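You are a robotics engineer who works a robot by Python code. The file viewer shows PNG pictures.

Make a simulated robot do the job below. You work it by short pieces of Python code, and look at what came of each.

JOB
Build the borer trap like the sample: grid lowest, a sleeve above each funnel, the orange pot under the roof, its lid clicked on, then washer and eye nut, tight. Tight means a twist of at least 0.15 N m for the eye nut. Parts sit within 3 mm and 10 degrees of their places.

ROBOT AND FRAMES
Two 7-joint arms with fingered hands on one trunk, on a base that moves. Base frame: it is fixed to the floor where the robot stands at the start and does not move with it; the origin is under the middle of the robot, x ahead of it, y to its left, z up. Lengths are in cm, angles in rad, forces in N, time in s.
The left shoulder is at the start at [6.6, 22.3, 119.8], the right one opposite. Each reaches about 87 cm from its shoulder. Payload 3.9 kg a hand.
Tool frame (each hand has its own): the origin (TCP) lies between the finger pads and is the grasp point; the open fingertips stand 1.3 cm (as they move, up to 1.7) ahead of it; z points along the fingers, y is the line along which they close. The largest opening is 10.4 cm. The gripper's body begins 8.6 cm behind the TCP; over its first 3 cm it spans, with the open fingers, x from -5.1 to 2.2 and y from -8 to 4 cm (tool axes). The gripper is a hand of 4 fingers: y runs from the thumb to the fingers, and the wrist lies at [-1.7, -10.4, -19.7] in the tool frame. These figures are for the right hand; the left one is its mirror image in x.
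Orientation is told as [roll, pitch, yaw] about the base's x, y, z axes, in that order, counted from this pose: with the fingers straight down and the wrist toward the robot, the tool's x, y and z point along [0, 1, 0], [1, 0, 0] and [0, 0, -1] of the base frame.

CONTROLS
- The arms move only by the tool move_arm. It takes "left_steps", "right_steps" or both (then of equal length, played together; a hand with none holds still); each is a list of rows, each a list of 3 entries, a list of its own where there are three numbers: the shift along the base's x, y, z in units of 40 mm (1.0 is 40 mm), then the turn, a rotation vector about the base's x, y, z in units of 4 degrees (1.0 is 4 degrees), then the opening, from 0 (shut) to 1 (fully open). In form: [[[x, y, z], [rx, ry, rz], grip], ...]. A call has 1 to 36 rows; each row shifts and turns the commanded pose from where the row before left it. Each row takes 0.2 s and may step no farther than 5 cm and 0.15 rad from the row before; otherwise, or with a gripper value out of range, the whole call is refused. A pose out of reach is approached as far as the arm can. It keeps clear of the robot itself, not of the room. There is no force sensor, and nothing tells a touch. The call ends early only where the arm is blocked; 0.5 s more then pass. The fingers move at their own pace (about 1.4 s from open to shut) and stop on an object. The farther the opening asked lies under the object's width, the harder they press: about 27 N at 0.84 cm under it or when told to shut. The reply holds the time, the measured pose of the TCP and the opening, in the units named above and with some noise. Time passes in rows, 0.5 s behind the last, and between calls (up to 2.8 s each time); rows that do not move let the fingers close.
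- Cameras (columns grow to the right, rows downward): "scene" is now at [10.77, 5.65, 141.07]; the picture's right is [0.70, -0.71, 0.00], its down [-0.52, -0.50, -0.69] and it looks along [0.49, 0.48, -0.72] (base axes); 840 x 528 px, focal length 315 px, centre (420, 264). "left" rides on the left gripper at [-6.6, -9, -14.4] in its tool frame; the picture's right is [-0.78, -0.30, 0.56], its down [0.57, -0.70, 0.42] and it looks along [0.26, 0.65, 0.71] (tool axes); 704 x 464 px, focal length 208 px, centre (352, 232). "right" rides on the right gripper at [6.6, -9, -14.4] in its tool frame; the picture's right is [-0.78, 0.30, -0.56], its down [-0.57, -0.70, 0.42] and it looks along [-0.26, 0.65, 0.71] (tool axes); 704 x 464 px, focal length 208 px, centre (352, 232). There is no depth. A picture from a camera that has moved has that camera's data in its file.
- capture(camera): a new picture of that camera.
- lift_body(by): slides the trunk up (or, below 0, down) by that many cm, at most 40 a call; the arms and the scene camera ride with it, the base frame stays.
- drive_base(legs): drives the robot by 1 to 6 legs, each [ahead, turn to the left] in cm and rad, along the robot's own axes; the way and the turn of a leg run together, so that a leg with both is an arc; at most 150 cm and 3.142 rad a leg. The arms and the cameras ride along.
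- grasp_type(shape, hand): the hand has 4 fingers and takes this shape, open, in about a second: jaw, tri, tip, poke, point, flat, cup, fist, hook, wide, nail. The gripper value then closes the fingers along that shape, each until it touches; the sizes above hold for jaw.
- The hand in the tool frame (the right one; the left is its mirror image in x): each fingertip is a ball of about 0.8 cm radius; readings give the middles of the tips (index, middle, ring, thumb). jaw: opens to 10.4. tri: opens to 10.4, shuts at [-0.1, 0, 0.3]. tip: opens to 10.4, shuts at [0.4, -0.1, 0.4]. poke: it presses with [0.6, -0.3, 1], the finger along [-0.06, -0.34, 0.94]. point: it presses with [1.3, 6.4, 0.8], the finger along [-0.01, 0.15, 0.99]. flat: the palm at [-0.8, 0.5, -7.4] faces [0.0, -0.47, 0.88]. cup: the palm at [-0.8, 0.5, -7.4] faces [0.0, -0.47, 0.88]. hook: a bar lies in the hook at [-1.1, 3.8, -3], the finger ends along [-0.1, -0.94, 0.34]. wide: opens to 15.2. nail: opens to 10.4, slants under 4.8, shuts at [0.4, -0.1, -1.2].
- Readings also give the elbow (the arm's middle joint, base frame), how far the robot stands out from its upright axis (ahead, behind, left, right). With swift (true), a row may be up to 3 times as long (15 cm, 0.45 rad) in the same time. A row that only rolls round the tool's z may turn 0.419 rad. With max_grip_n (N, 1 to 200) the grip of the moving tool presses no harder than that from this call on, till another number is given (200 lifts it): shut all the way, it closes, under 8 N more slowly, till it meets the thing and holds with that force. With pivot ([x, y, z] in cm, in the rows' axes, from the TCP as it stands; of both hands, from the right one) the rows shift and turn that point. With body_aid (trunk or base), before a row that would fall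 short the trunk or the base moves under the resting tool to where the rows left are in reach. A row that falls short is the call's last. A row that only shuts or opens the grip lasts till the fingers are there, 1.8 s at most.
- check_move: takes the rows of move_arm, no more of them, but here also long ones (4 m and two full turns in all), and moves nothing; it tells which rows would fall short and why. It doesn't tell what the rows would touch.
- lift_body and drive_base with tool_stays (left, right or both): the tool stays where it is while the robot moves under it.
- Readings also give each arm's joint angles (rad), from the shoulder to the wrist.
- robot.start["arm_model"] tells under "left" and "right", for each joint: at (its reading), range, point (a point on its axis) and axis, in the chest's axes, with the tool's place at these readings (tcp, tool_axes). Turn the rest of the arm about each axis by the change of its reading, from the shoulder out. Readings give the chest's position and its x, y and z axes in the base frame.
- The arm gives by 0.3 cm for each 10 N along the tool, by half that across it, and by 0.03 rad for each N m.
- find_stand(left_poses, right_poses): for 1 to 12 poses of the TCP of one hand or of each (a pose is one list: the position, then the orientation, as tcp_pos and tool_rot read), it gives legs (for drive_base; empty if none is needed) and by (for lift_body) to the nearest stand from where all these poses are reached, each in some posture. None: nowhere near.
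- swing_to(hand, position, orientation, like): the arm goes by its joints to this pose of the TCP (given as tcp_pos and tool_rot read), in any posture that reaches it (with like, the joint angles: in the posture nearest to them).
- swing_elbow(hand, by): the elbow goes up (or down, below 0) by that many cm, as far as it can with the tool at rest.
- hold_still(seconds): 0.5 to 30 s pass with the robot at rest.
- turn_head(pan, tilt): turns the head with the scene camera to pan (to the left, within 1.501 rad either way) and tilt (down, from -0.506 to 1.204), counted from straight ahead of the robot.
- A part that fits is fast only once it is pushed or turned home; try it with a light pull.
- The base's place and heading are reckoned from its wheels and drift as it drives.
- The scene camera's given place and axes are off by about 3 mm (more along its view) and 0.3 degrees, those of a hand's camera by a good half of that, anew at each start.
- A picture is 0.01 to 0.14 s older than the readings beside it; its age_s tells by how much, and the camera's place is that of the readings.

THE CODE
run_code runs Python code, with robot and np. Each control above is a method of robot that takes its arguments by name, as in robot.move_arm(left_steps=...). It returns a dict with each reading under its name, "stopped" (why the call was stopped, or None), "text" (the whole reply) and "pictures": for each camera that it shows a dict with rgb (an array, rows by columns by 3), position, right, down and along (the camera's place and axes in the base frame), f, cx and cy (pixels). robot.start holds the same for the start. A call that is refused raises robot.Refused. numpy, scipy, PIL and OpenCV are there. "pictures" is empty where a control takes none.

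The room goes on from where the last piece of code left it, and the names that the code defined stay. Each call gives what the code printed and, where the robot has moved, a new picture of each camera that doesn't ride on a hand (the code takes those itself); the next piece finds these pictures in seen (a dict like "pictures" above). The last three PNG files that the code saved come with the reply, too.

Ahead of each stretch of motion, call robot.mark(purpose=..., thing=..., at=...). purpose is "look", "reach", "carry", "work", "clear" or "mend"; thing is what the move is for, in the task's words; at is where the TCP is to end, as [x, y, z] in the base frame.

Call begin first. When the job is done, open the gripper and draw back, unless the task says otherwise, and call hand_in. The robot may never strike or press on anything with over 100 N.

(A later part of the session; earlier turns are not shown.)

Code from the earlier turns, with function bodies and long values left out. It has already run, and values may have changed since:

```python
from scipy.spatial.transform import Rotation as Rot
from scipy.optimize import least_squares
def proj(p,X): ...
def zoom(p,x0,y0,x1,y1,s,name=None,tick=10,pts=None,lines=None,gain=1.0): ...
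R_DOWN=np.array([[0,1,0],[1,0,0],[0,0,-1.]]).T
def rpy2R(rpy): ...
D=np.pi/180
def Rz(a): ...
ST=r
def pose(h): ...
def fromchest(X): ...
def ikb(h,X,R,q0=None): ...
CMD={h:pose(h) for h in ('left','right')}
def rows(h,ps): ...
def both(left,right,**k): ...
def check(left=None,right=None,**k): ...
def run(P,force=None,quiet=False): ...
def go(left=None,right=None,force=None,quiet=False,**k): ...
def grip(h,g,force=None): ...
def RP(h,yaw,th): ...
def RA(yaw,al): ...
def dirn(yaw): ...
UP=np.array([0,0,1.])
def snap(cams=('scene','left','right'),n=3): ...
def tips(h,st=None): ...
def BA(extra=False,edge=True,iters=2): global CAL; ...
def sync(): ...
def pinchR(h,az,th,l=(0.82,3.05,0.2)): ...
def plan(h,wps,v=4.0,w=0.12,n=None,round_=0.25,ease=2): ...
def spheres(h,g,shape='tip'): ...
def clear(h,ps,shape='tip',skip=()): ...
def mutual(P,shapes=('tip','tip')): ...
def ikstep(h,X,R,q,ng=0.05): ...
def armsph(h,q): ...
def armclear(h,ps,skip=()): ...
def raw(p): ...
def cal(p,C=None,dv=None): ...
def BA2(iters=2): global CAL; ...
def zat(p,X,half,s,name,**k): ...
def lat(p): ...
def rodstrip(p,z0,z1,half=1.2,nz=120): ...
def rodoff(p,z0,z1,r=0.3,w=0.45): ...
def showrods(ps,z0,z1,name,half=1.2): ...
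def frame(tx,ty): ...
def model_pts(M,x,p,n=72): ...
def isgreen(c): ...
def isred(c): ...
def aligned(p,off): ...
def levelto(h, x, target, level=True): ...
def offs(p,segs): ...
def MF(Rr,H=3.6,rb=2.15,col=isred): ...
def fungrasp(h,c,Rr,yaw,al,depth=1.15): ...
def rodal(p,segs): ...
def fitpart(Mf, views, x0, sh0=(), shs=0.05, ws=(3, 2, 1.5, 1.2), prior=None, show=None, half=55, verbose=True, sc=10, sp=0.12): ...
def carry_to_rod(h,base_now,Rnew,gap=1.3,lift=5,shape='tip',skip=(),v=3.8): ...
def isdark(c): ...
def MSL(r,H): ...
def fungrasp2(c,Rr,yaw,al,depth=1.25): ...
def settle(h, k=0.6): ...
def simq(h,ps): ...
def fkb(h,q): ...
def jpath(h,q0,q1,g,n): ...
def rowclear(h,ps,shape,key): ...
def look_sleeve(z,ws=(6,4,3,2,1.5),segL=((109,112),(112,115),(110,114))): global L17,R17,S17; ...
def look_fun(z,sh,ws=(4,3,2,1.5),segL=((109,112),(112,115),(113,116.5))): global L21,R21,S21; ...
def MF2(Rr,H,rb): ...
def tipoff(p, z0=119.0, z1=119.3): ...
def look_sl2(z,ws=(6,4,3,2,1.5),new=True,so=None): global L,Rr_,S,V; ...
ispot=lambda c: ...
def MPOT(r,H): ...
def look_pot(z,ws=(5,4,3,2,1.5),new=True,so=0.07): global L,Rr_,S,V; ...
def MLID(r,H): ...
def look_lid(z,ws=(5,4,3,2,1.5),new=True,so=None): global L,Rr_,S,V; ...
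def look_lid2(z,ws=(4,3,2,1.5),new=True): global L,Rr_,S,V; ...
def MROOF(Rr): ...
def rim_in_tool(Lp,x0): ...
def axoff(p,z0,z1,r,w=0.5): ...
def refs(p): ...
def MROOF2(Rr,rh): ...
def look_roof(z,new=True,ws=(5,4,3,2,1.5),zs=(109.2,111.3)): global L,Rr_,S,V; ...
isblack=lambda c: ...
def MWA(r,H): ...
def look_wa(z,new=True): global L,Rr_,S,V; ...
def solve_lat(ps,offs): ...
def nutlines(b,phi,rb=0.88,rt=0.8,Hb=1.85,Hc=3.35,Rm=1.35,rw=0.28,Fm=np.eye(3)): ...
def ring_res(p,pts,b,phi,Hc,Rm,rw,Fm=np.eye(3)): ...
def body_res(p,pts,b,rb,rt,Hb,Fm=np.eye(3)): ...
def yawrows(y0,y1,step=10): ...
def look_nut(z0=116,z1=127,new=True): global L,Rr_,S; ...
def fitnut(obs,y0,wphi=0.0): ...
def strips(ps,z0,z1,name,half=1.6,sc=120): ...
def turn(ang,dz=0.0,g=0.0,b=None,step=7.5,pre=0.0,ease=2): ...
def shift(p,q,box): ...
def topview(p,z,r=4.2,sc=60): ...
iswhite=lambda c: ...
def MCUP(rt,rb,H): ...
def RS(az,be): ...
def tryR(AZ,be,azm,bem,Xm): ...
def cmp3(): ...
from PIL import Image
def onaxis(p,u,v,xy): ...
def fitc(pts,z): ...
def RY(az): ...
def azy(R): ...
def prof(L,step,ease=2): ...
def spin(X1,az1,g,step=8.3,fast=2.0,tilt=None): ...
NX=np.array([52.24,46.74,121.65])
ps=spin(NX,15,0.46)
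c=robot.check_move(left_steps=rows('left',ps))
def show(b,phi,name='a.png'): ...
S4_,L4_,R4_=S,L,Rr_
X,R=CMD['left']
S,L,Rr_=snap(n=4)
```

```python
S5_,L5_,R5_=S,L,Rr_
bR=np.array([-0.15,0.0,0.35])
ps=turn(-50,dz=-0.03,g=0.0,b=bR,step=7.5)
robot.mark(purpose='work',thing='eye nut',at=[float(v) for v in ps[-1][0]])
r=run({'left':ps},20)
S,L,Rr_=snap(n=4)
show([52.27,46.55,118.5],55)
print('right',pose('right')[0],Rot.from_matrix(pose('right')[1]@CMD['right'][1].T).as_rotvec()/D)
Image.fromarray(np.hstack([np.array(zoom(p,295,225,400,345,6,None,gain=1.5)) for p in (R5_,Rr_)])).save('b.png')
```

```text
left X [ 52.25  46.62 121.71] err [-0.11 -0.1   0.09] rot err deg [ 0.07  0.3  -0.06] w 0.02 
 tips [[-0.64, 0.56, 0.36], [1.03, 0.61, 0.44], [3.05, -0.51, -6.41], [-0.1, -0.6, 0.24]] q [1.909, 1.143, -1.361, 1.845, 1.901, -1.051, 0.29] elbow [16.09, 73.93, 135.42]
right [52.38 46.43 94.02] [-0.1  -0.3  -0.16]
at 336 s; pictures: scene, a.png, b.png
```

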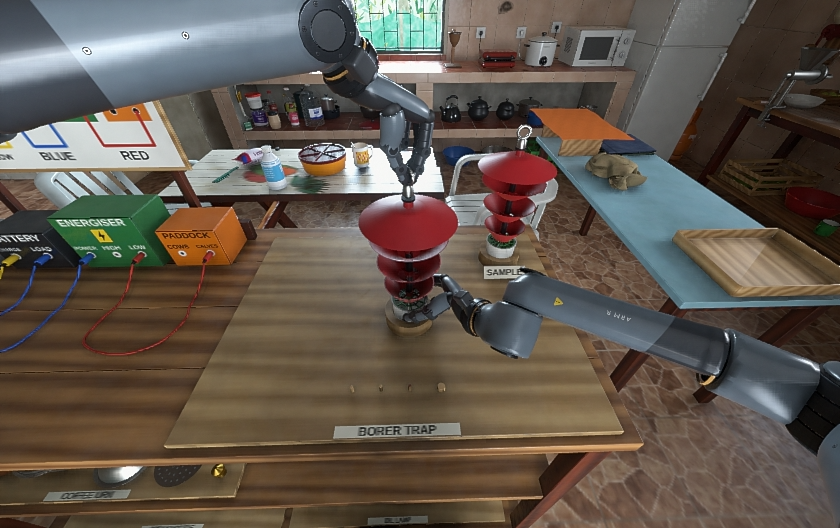

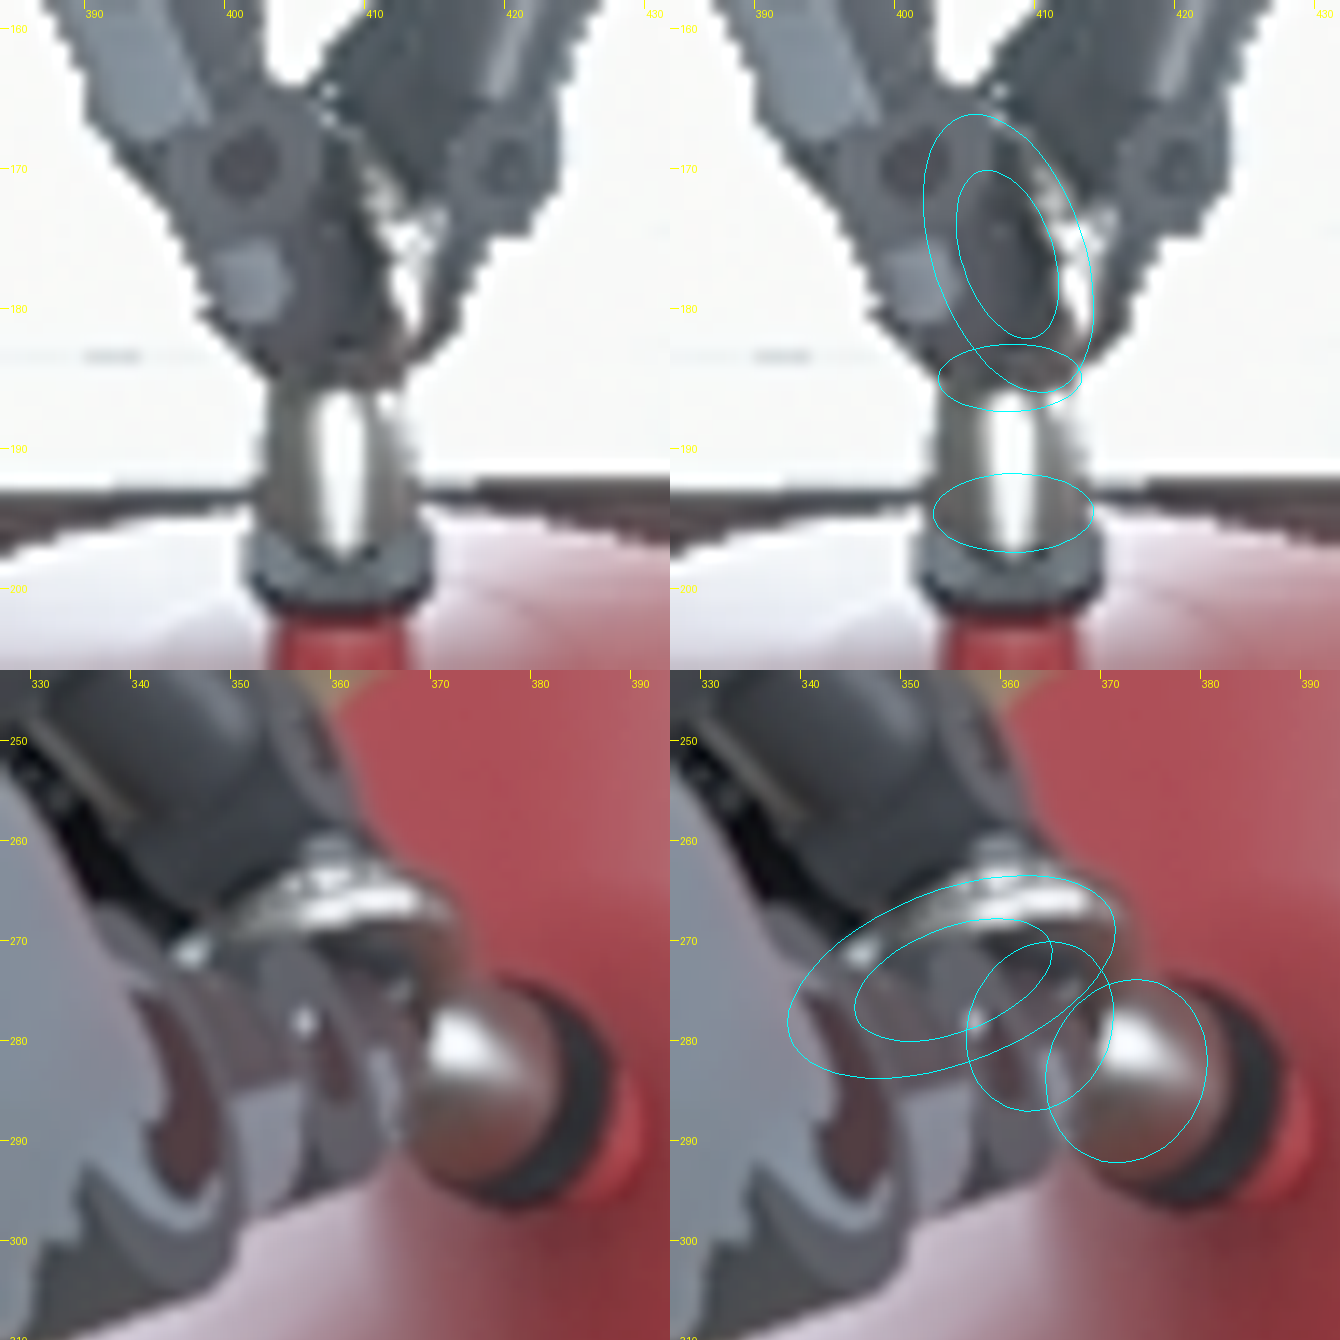

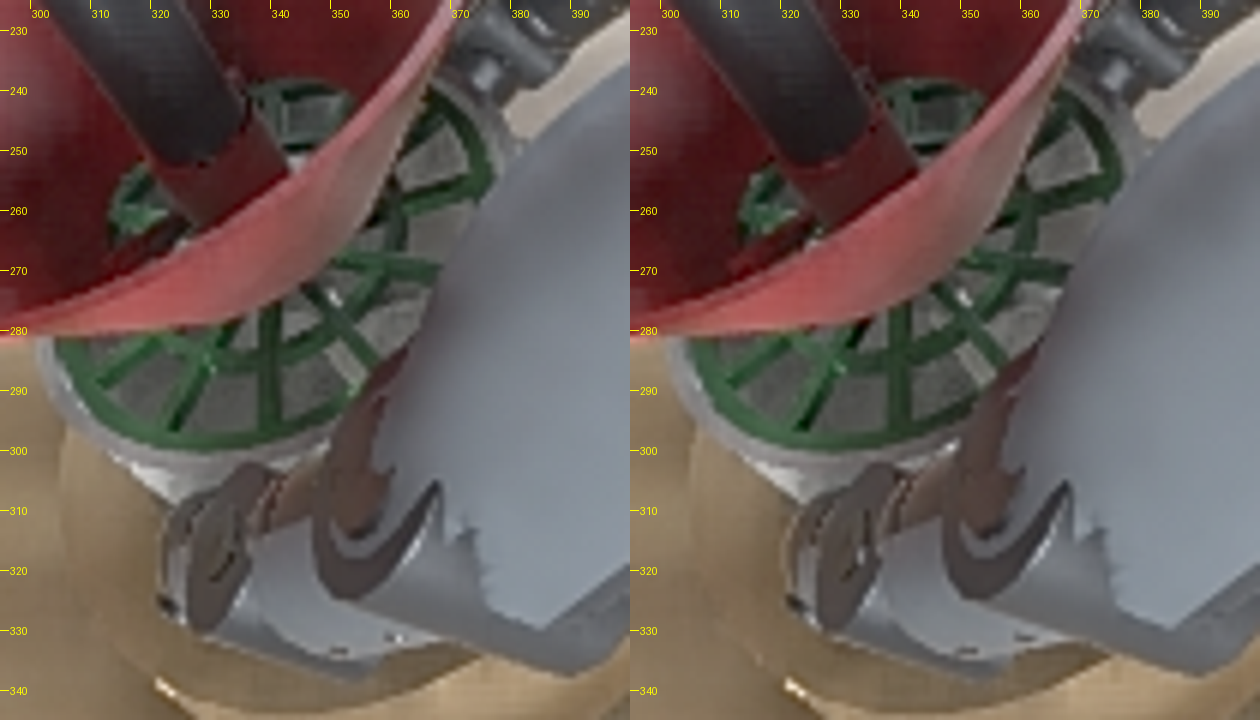

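```python
def rep(phi=None):
    global S,L,Rr_
    S,L,Rr_=snap(n=4)
    c=np.array([52.27,46.55,120.3]);ims=[]
    for p,h,s in ((S,24,14),(L,34,10)):
        u,v=proj(p,c);ims.append(np.array(zoom(p,u-h,v-h,u+h,v+h,s,None,gain=1.5))[:660,:660])
    ims.append(np.array(zoom(Rr_,295,230,405,340,6,None,gain=1.5))[:660,:660])
    Image.fromarray(np.hstack(ims)).save('a.png')
    print('az',azy(CMD['left'][1]),'right',pose('right')[0],Rot.from_matrix(pose('right')[1]@CMD['right'][1].T).as_rotvec()/D,ST['right_fingertips'])
ps=turn(-85,dz=-0.05,g=0.0,b=bR,step=7.5)
robot.mark(purpose='work',thing='eye nut',at=[float(v) for v in ps[-1][0]])
r=run({'left':ps},20)
rep()
```

```text
left X [ 52.53  46.47 121.49] err [ 0.12 -0.05 -0.08] rot err deg [-0.15  0.09  0.19] w 0.02 
 tips [[-0.73, 0.42, 0.33], [1.07, 0.25, 0.21], [3.05, -0.51, -6.41], [0.08, -0.24, 0.06]] q [1.778, 0.618, -1.035, 0.972, 2.337, -1.897, -1.321] elbow [26.64, 63.86, 131.04]
az -120.00000000000001 right [52.38 46.42 94.03] [ 0.01 -0.23 -0.21] [[1.09, 4.22, 0.48], [-1.14, 4.81, 0.44], [-3.03, -0.4, -6.44], [-0.01, -3.85, 0.26]]
at 339 s; pictures: scene, a.png
```

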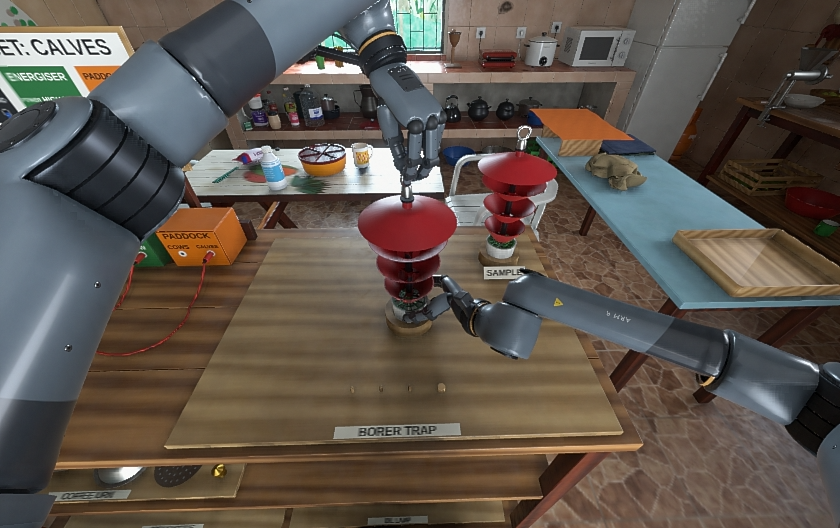

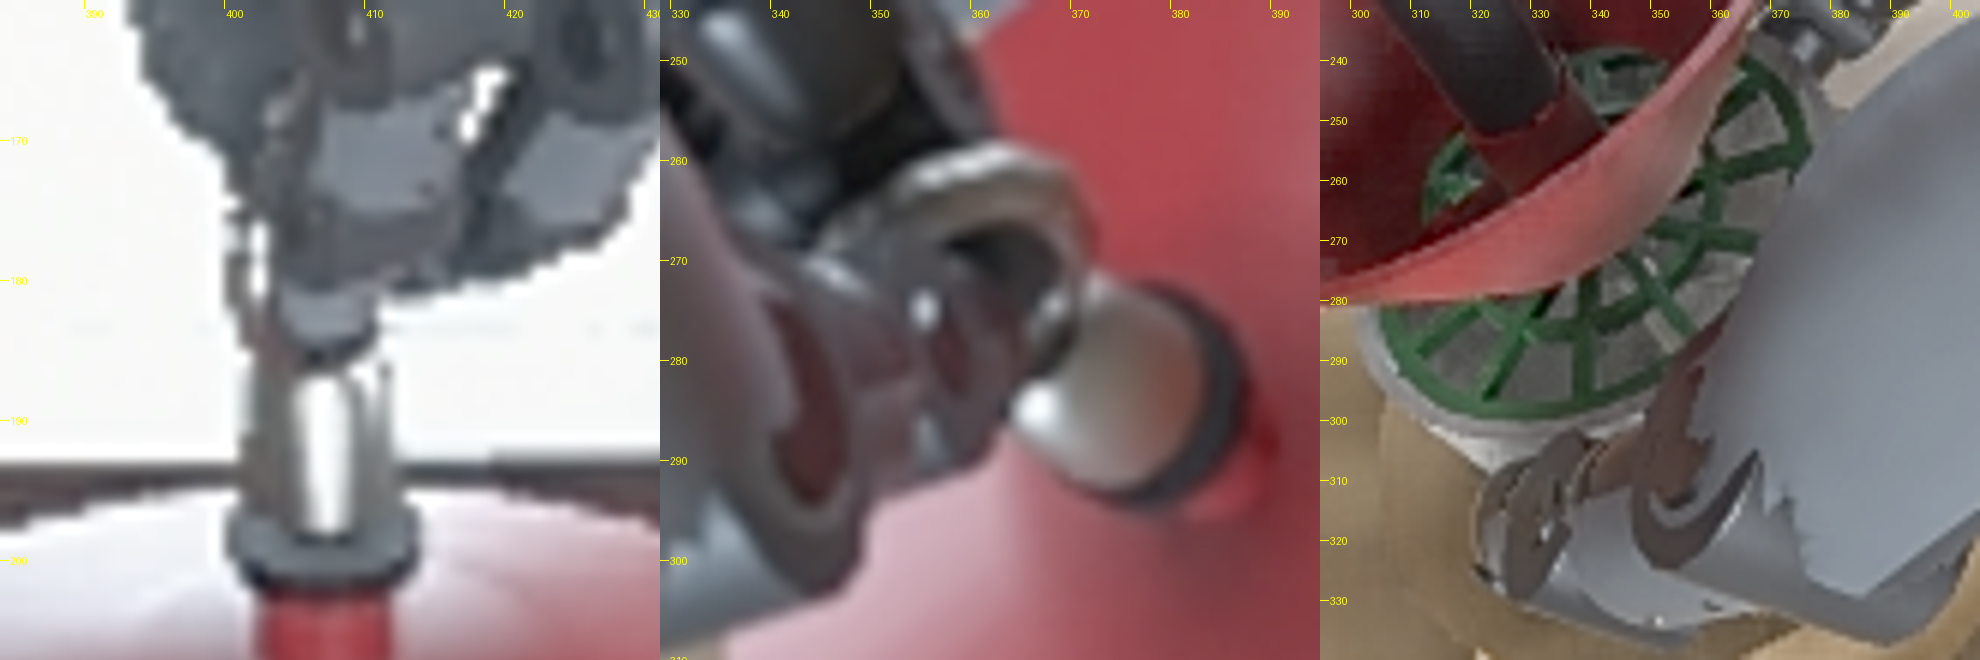

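```python
S6_,L6_,R6_=S,L,Rr_
for az in (60,70,80,90):
    ps=spin(np.array([52.36,46.7,121.5]),az,0.46)
    c=robot.check_move(left_steps=rows('left',ps));print(az,len(ps),c['text'][:200].replace('\n',' | '))
am=robot.start['arm_model']['left'];print([ (j['range']) for j in am['joints']] if isinstance(am,dict) and 'joints' in am else am)
ims=[]
for phi in (-30,-15,0):
    b=np.array([52.47,46.5,118.2])
    Ls=nutlines(b,phi*D,rb=0.87,rt=0.765,Hb=1.6,Hc=2.99,Rm=1.168,rw=0.288)
    ims.append(np.array(zoom(L,335,250,395,300,10,None,gain=1.6,lines=Ls)))
Image.fromarray(np.hstack(ims)).save('b.png')
```

```text
60 24 every row is in reach | left fingertips at the last pose, as now bent (base frame): [[53.1, 46.7, 121.3], [51.4, 47.4, 121.4], [49.4, 47.7, 128.0], [52.2, 46.5, 121.5]]
70 25 every row is in reach | left fingertips at the last pose, as now bent (base frame): [[53.1, 46.8, 121.3], [51.3, 47.2, 121.4], [49.3, 47.2, 128.0], [52.2, 46.5, 121.5]]
80 27 every row is in reach | left fingertips at the last pose, as now bent (base frame): [[53.0, 47.0, 121.3], [51.2, 47.1, 121.4], [49.2, 46.7, 128.0], [52.3, 46.5, 121.5]]
90 28 every row is in reach | left fingertips at the last pose, as now bent (base frame): [[53.0, 47.1, 121.3], [51.2, 46.9, 121.4], [49.3, 46.2, 128.0], [52.3, 46.5, 121.5]]
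{'at': [-0.20735, 1.36415, 1.19852, 2.04919, 1.64881, -1.92632, 0.27594], 'range': [[-1.15192, 2.96706], [-0.40143, 2.56563], [-2.56563, 2.56563], [0.03491, 2.51327], [-2.86234, 2.86234], [-2.00713, 2.00713], [-3.00197, 3.00197]], 'point': [[6.98, 15.33, 0.01], [6.56, 22.27, 0.05], [5.69, 30.73, -1.64], [5.23, 51.13, -3.13], [11.26, 51.23, 6.43], [24.43, 51.23, 26.47], [27.75, 51.23, 22.08]], 'axis': [[0.0, -0.9553, -0.2957], [0.9786, 0.0609, -0.1965], [0.0998, -0.9757, 0.195], [0.8461, -0.0199, -0.5326], [-0.5107, 0.2555, -0.8209], [-0.2179, -0.9621, -0.164], [-0.6019, 0.0002, 0.7986]], 'slides': [False, False, False, False, False, False, False], 'tcp': [34.88, 49.54, 6.82], 'tool_axes': [[0.0003, 1.0, 0.0], [1.0, -0.0003, 0.0001], [0.0001, 0.0, -1.0]]}
at 339 s; pictures: scene, b.png
```

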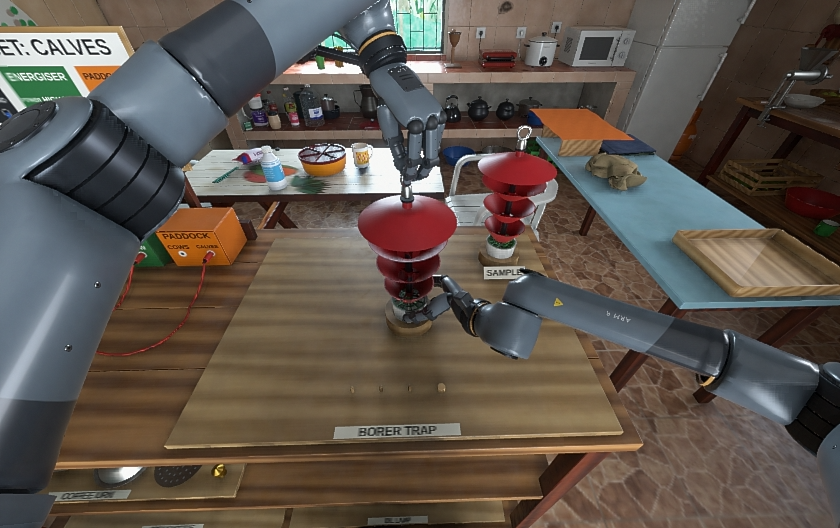

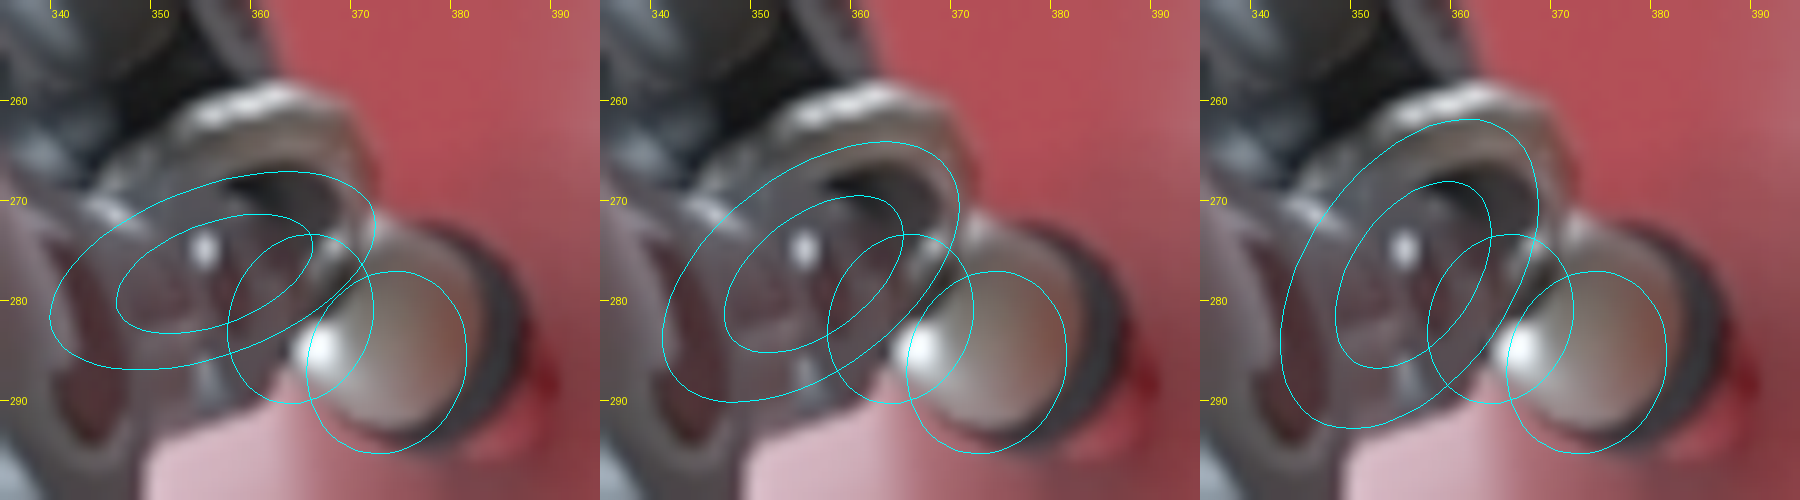

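```python
X,R=CMD['left']
NX=np.array([52.36,46.62,121.55])
ps=[(X,R,0.46)]+spin(NX,70,0.46)
robot.mark(purpose='reach',thing='eye nut',at=[float(v) for v in NX])
r=run({'left':ps})
S,L,Rr_=snap(n=6)
show([52.27,46.55,118.35],-12)
```

```text
left X [ 52.33  46.56 121.72] err [-0.03 -0.06  0.17] rot err deg [-0.14  0.11  0.07] w 4.64 
 tips [[-1.01, 3.22, 0.38], [1.11, 3.15, 0.5], [3.06, -0.69, -5.42], [-0.05, -3.29, 0.25]] q [2.25, 0.705, -1.684, 1.632, 1.778, -1.784, 2.168] elbow [21.15, 61.45, 141.94]
at 346 s; pictures: scene, a.png
```

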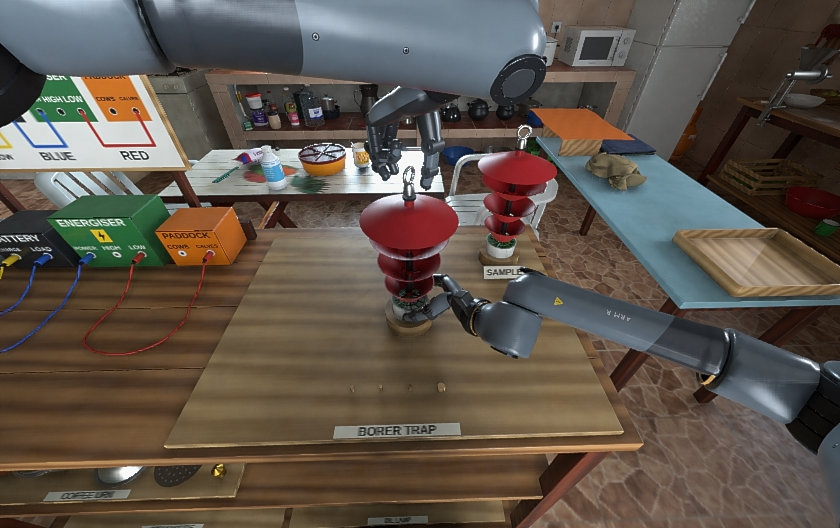

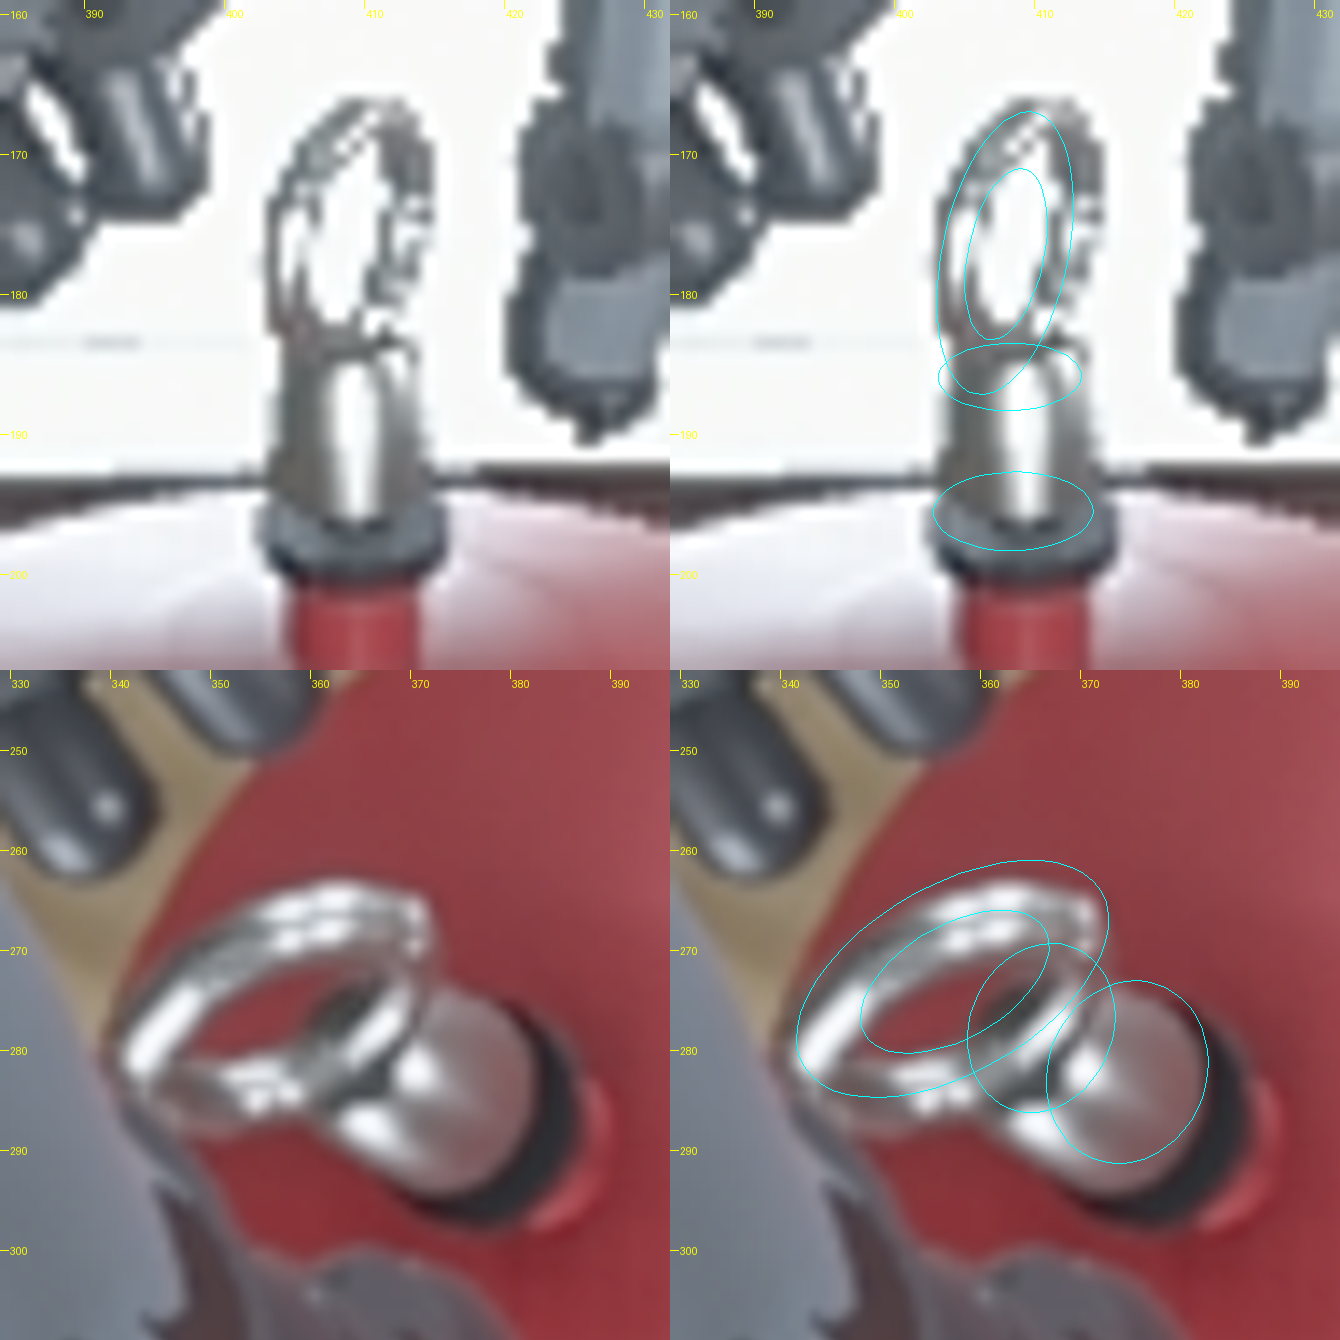

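```python
S7_,L7_,R7_=S,L,Rr_
X,R=CMD['left']
robot.mark(purpose='work',thing='eye nut',at=[float(v) for v in X-UP*0.2])
r=run({'left':[(X-UP*0.15,R,0.46),(X-UP*0.15,R,0.0)]},22)
rep()
```

```text
left X [ 52.29  46.59 121.39] err [-0.07 -0.03 -0.01] rot err deg [ 0.09  0.09 -0.1 ] w 0.0 
 tips [[-0.72, 0.45, 0.28], [1.09, 0.55, 0.41], [3.04, -0.68, -5.99], [-0.08, -0.51, 0.2]] q [2.248, 0.705, -1.688, 1.635, 1.773, -1.784, 2.171] elbow [21.19, 61.54, 141.9]
az 69.99999999999999 right [52.38 46.43 94.04] [-0.07 -0.01 -0.21] [[1.09, 4.22, 0.48], [-1.14, 4.81, 0.44], [-3.03, -0.4, -6.44], [-0.01, -3.85, 0.26]]
at 349 s; pictures: scene, a.png
```

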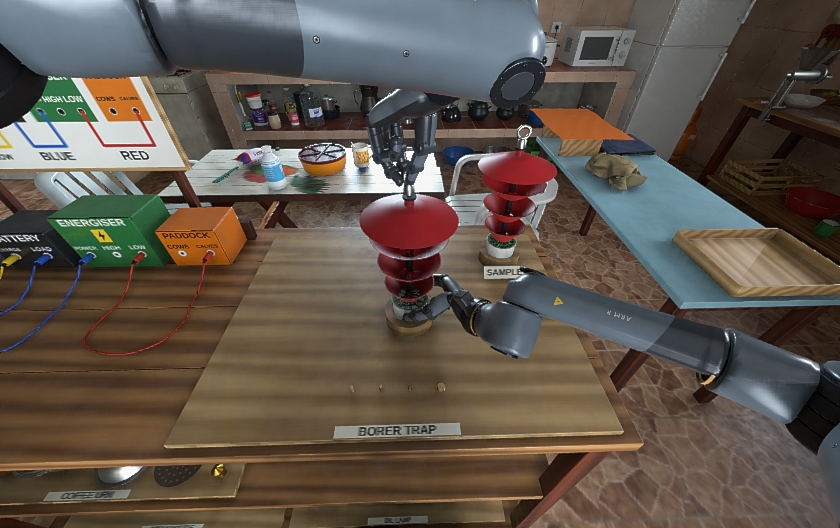

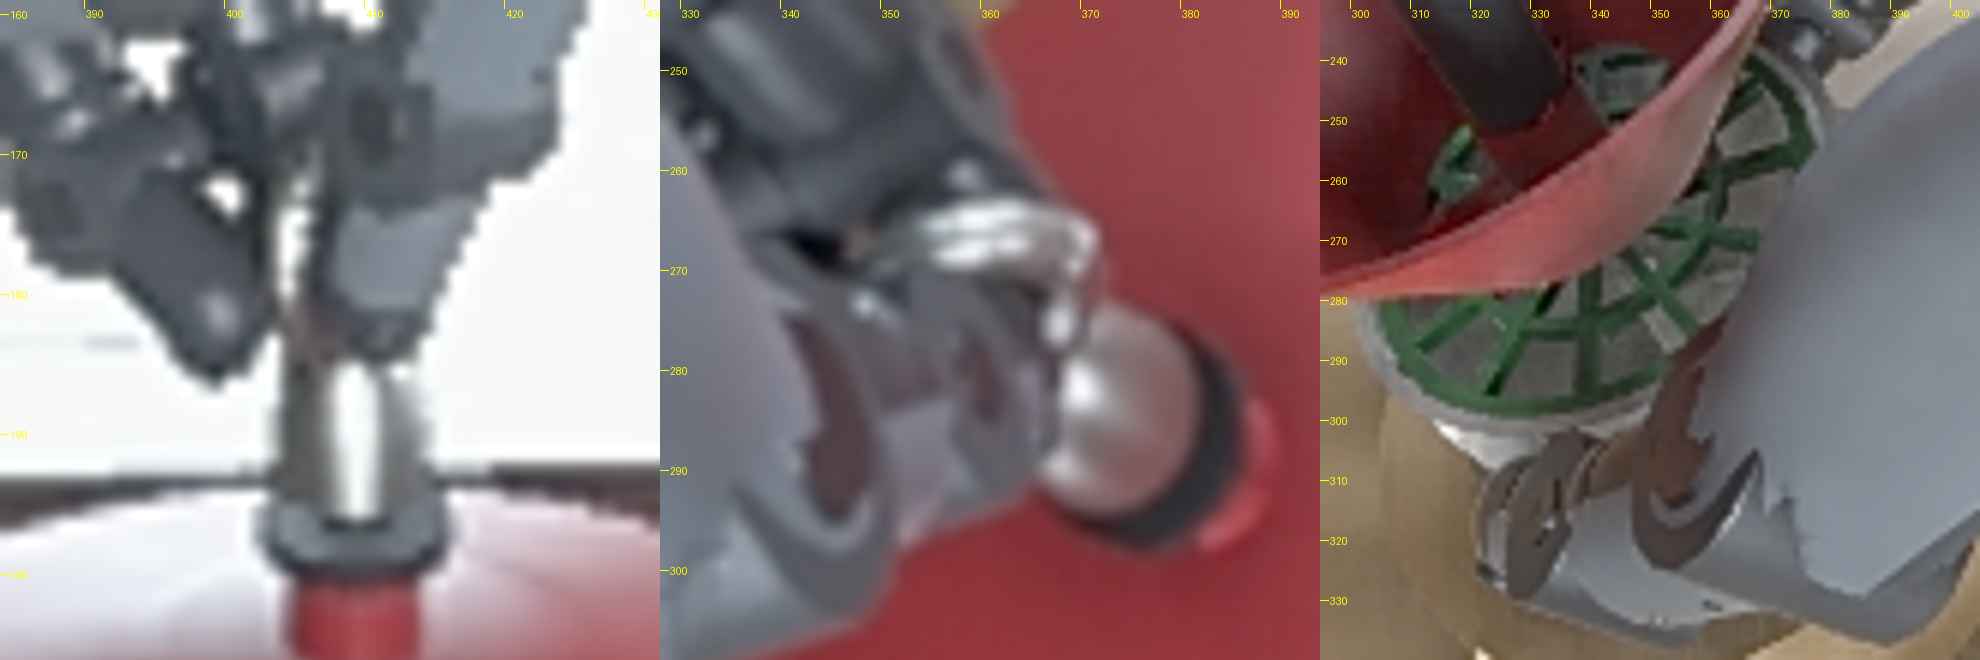

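```python
S8_,L8_,R8_=S,L,Rr_
ps=turn(-95,dz=-0.03,g=0.0,b=np.array([-0.1,0.0,0.35]),step=7.5)
robot.mark(purpose='work',thing='eye nut',at=[float(v) for v in ps[-1][0]])
r=run({'left':ps},22)
rep()
```

```text
left X [ 52.43  46.82 121.47] err [-0.07  0.14  0.1 ] rot err deg [0.37 0.52 0.02] w 0.0 
 tips [[-0.66, 0.04, 0.19], [1.09, -0.7, -0.33], [3.03, -0.39, -6.44], [-0.13, 0.48, -0.23]] q [1.97, 1.148, -1.438, 1.899, 1.794, -1.044, 0.532] elbow [15.89, 73.75, 136.61]
az -25.000000000000018 right [52.37 46.42 94.05] [ 0.06 -0.11 -0.16] [[1.09, 4.22, 0.48], [-1.14, 4.81, 0.44], [-3.03, -0.4, -6.44], [0.05, -3.74, 0.3]]
at 352 s; pictures: scene, a.png
```

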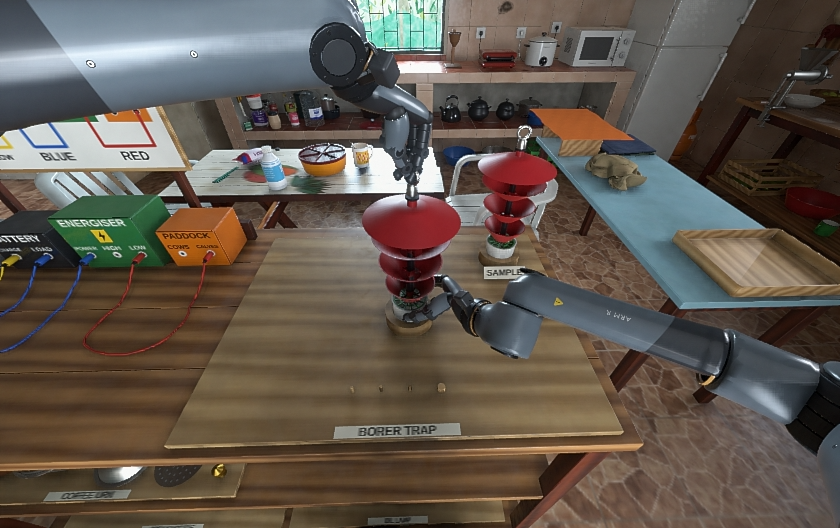

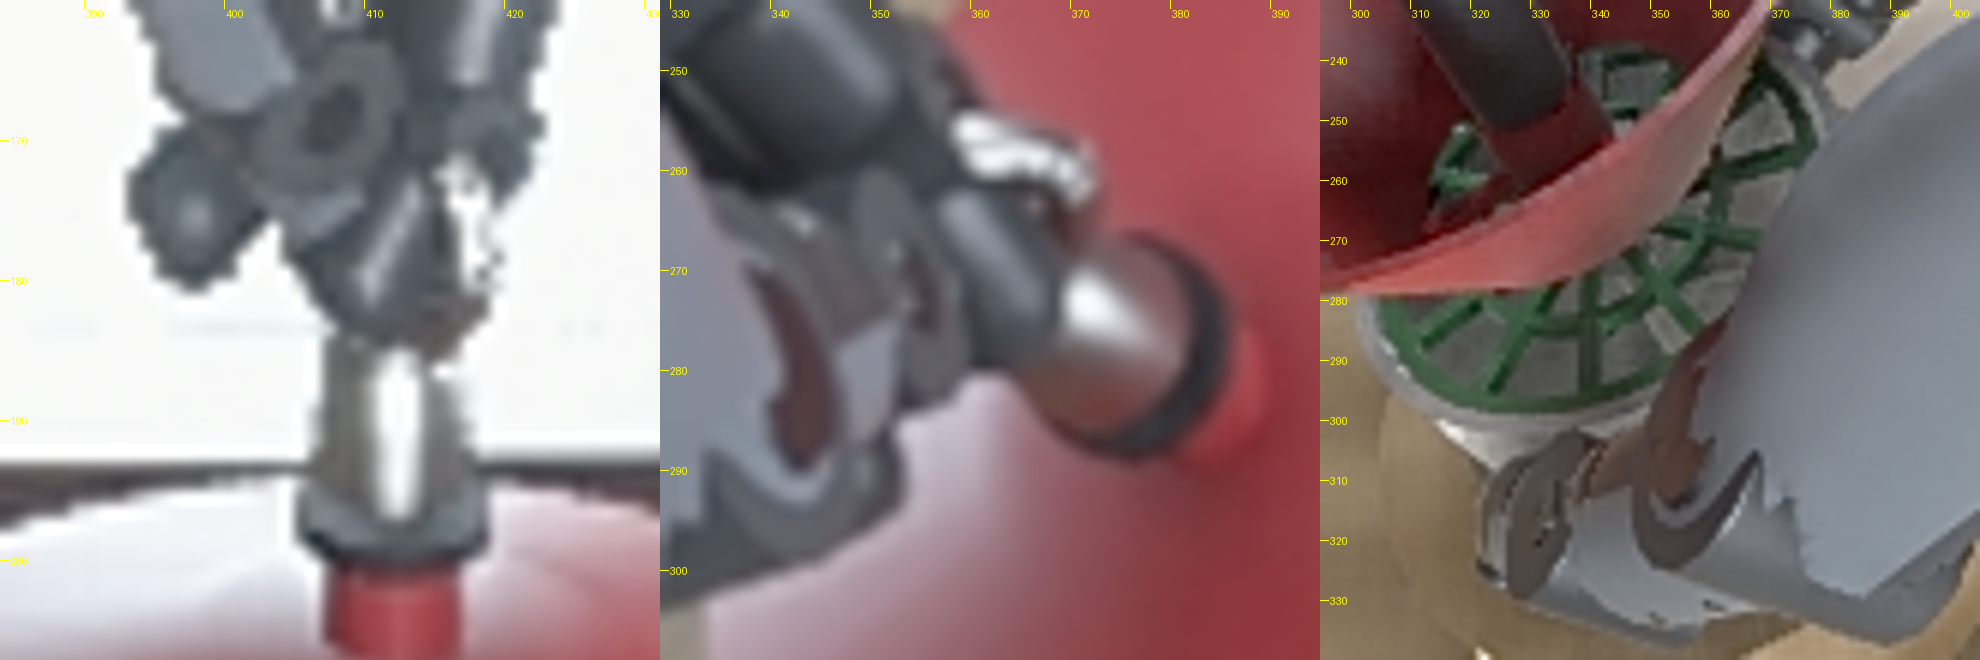

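```python
S9_,L9_,R9_=S,L,Rr_
robot.mark(purpose='work',thing='eye nut',at=[float(v) for v in CMD['left'][0]])
r=grip('left',0.03,200)
rep()
```

```text
left X [ 52.45  46.77 121.51] err [-0.05  0.09  0.14] rot err deg [0.02 0.05 0.08] w 0.26 
 tips [[-0.69, 0.31, 0.06], [1.13, -0.53, -0.38], [3.03, -0.39, -6.44], [-0.04, 0.25, -0.21]] q [1.969, 1.154, -1.438, 1.906, 1.789, -1.035, 0.536] elbow [15.75, 73.58, 136.58]
az -25.000000000000018 right [52.38 46.42 94.05] [ 0.06 -0.11 -0.16] [[1.09, 4.22, 0.48], [-1.14, 4.81, 0.44], [-3.03, -0.4, -6.44], [0.05, -3.74, 0.3]]
at 353 s; pictures: scene, a.png
```

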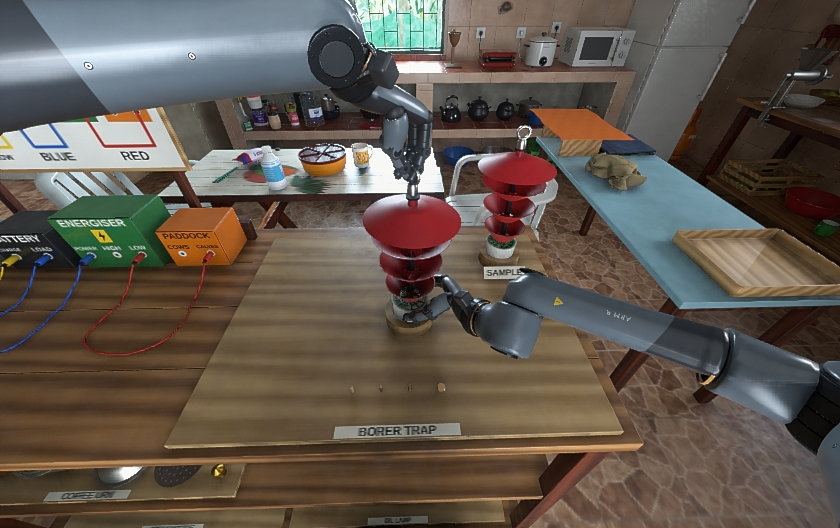

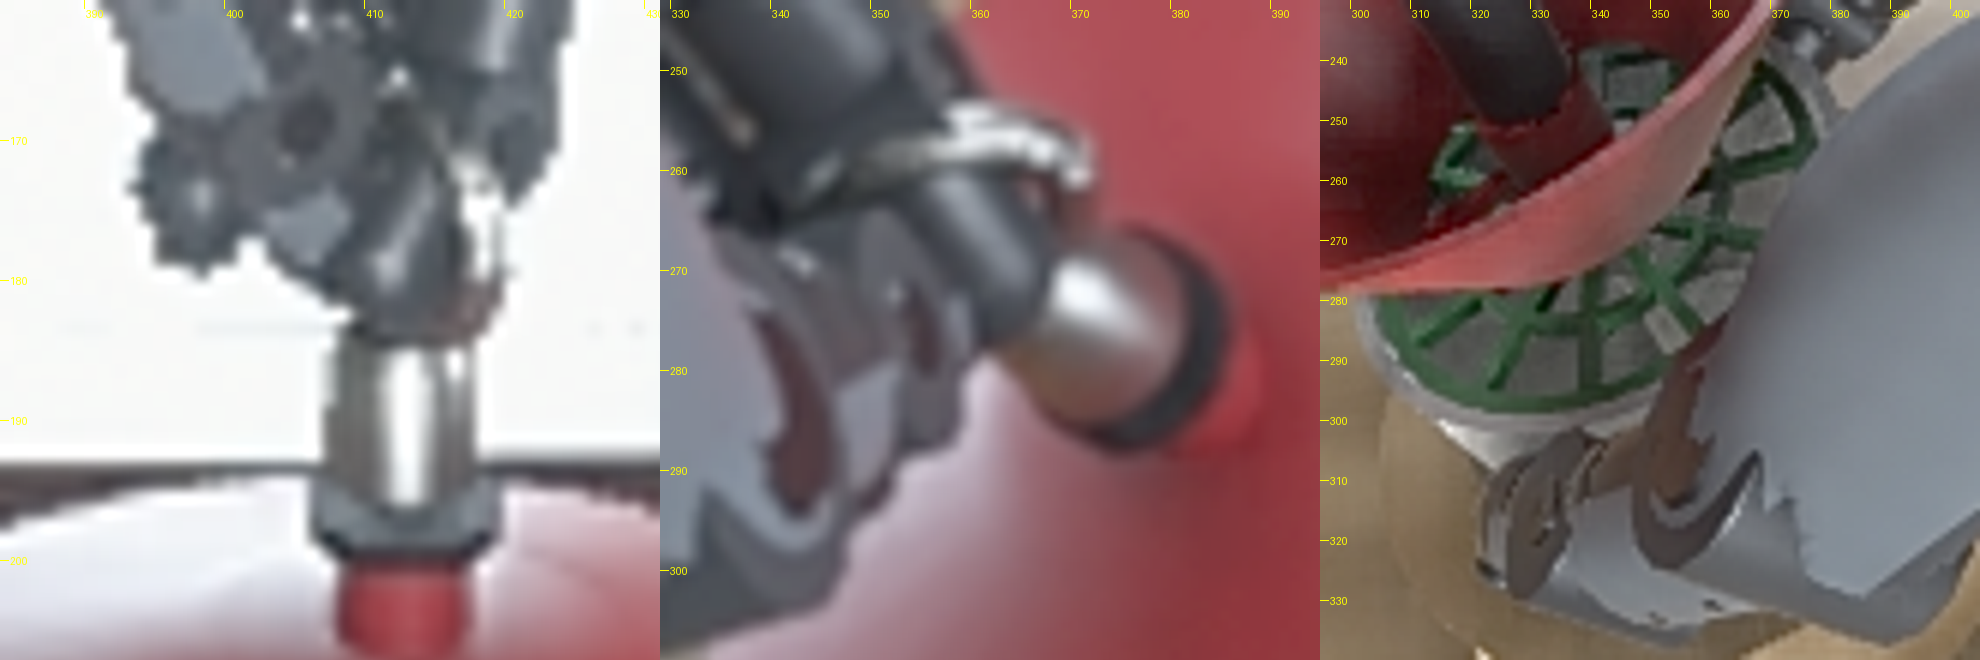

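```python
Sa_,La_,Ra_=S,L,Rr_
def loc(Sp,Lp,suv,luv):
    # front-bottom points of the washer in both pictures -> axis of the rod
    def res(b):
        out=[]
        for p,uv in ((Sp,suv),(Lp,luv)):
            d=np.array(p['position'])-b;d[2]=0;d/=np.linalg.norm(d);out+=list(proj(p,b+d*1.1)-uv)
        return out
    s=least_squares(res,[52.3,46.7,117.75]);X,R=pose('left') if Lp is L else (np.array(Lp['ST']['left_tcp_pos']),rpy2R(Lp['ST']['left_tool_rot']))
    print('washer',s.x,'res',np.round(s.fun,1),'in tool',R.T@(s.x-X));return s.x
loc(S,L,(413.1,200.4),(384.3,281.3))
loc(S4_,L4_,(408.3,201.7),(386.6,289.3))
loc(S7_,L7_,(409.3,200.7),(386.2,289.8))
loc(S6_,L6_,(407.2,202.4),(386.2,287.6))
Image.fromarray(np.hstack([np.array(zoom(p,360,260,395,300,12,None,gain=1.6,tick=5)) for p in (L,L4_,L7_,L6_)])).save('b.png')
Image.fromarray(np.hstack([np.array(zoom(p,396,183,424,211,15,None,gain=1.3,tick=5)) for p in (S,S4_,S7_,S6_)])).save('a.png')
```

```text
washer [ 52.8   46.02 118.03] res [-0.  0.  0. -0.] in tool [-0.54  0.64  3.48]
washer [ 52.12  46.49 118.07] res [ 0.4  0.2 -0.3  0.1] in tool [-0.17 -0.08  3.58]
washer [ 52.18  46.33 118.11] res [ 0.5  0.3 -0.3 -0.2] in tool [ 0.06 -0.25  3.61]
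washer [ 51.99  46.63 118.13] res [ 0.5 -0.3  0.4 -0. ] in tool [-0.54  0.12  3.36]
at 353 s; pictures: b.png, a.png
```

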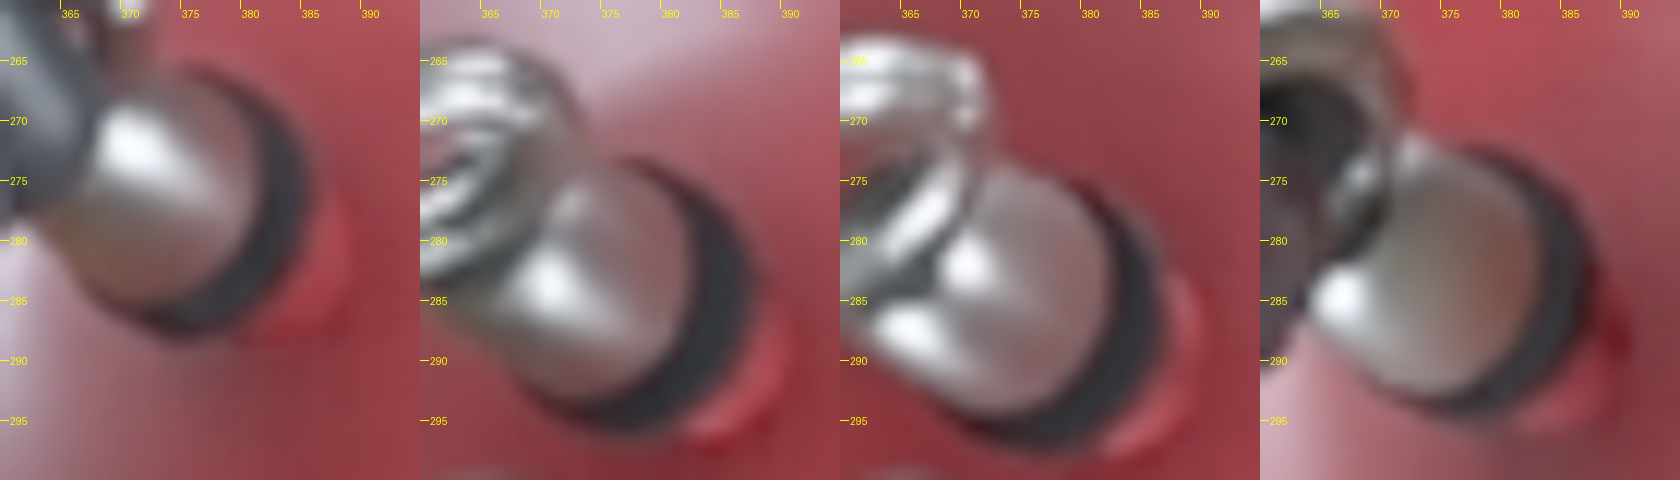

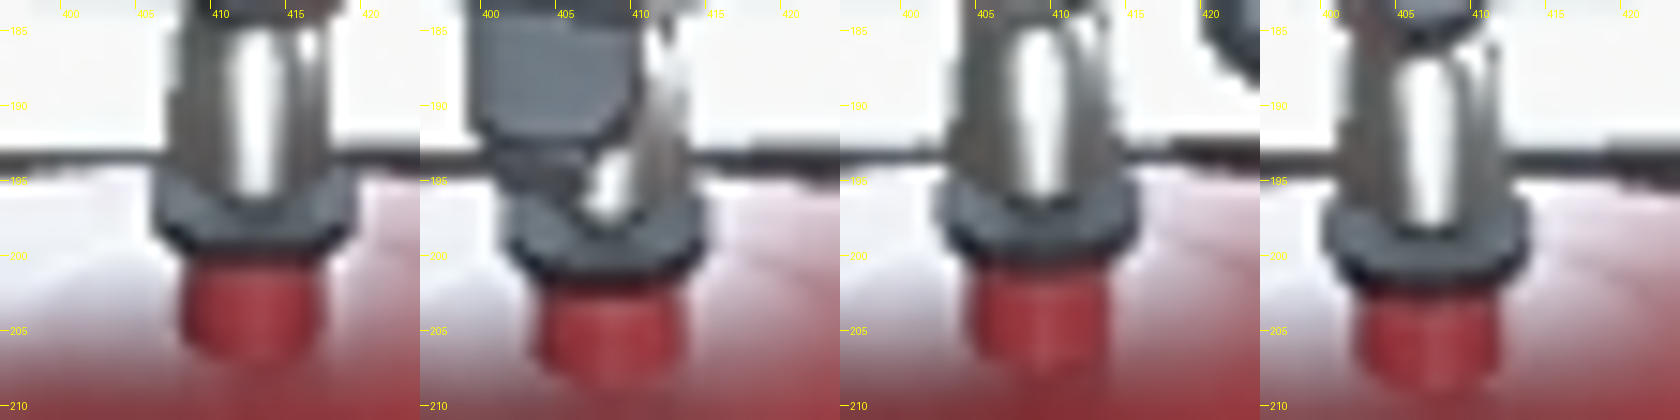

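```python
def turn2(ang,b,sh,g,step=6.0,dz=0.0):
    ps=turn(ang,dz=dz,g=g,b=np.array(b),step=step);n=len(ps);out=[]
    for k,(X,R,gg) in enumerate(ps):
        s=min(1,(k+1)/(0.6*n));out.append((X+np.array(sh)*s,R,gg))
    return out
ps=turn2(-50,[-0.5,0.58,0.35],[-0.5,0.55,0],0.03,dz=-0.05)
robot.mark(purpose='work',thing='eye nut',at=[float(v) for v in ps[-1][0]])
r=run({'left':ps})
rep()
```

```text
left X [ 52.52  47.33 121.4 ] err [-0.12  0.11  0.08] rot err deg [0.15 0.1  0.06] w 0.26 
 tips [[-0.68, 0.48, 0.18], [1.13, -0.53, -0.38], [3.03, -0.39, -6.44], [-0.04, 0.25, -0.21]] q [1.758, 0.974, -1.15, 1.487, 2.253, -1.342, -0.599] elbow [20.53, 72.13, 132.19]
az -75.00000000000001 right [52.36 46.43 94.02] [-0.1  -0.3  -0.21] [[1.09, 4.22, 0.48], [-1.14, 4.81, 0.44], [-3.03, -0.4, -6.44], [0.01, -3.86, 0.3]]
at 356 s; pictures: scene, a.png
```

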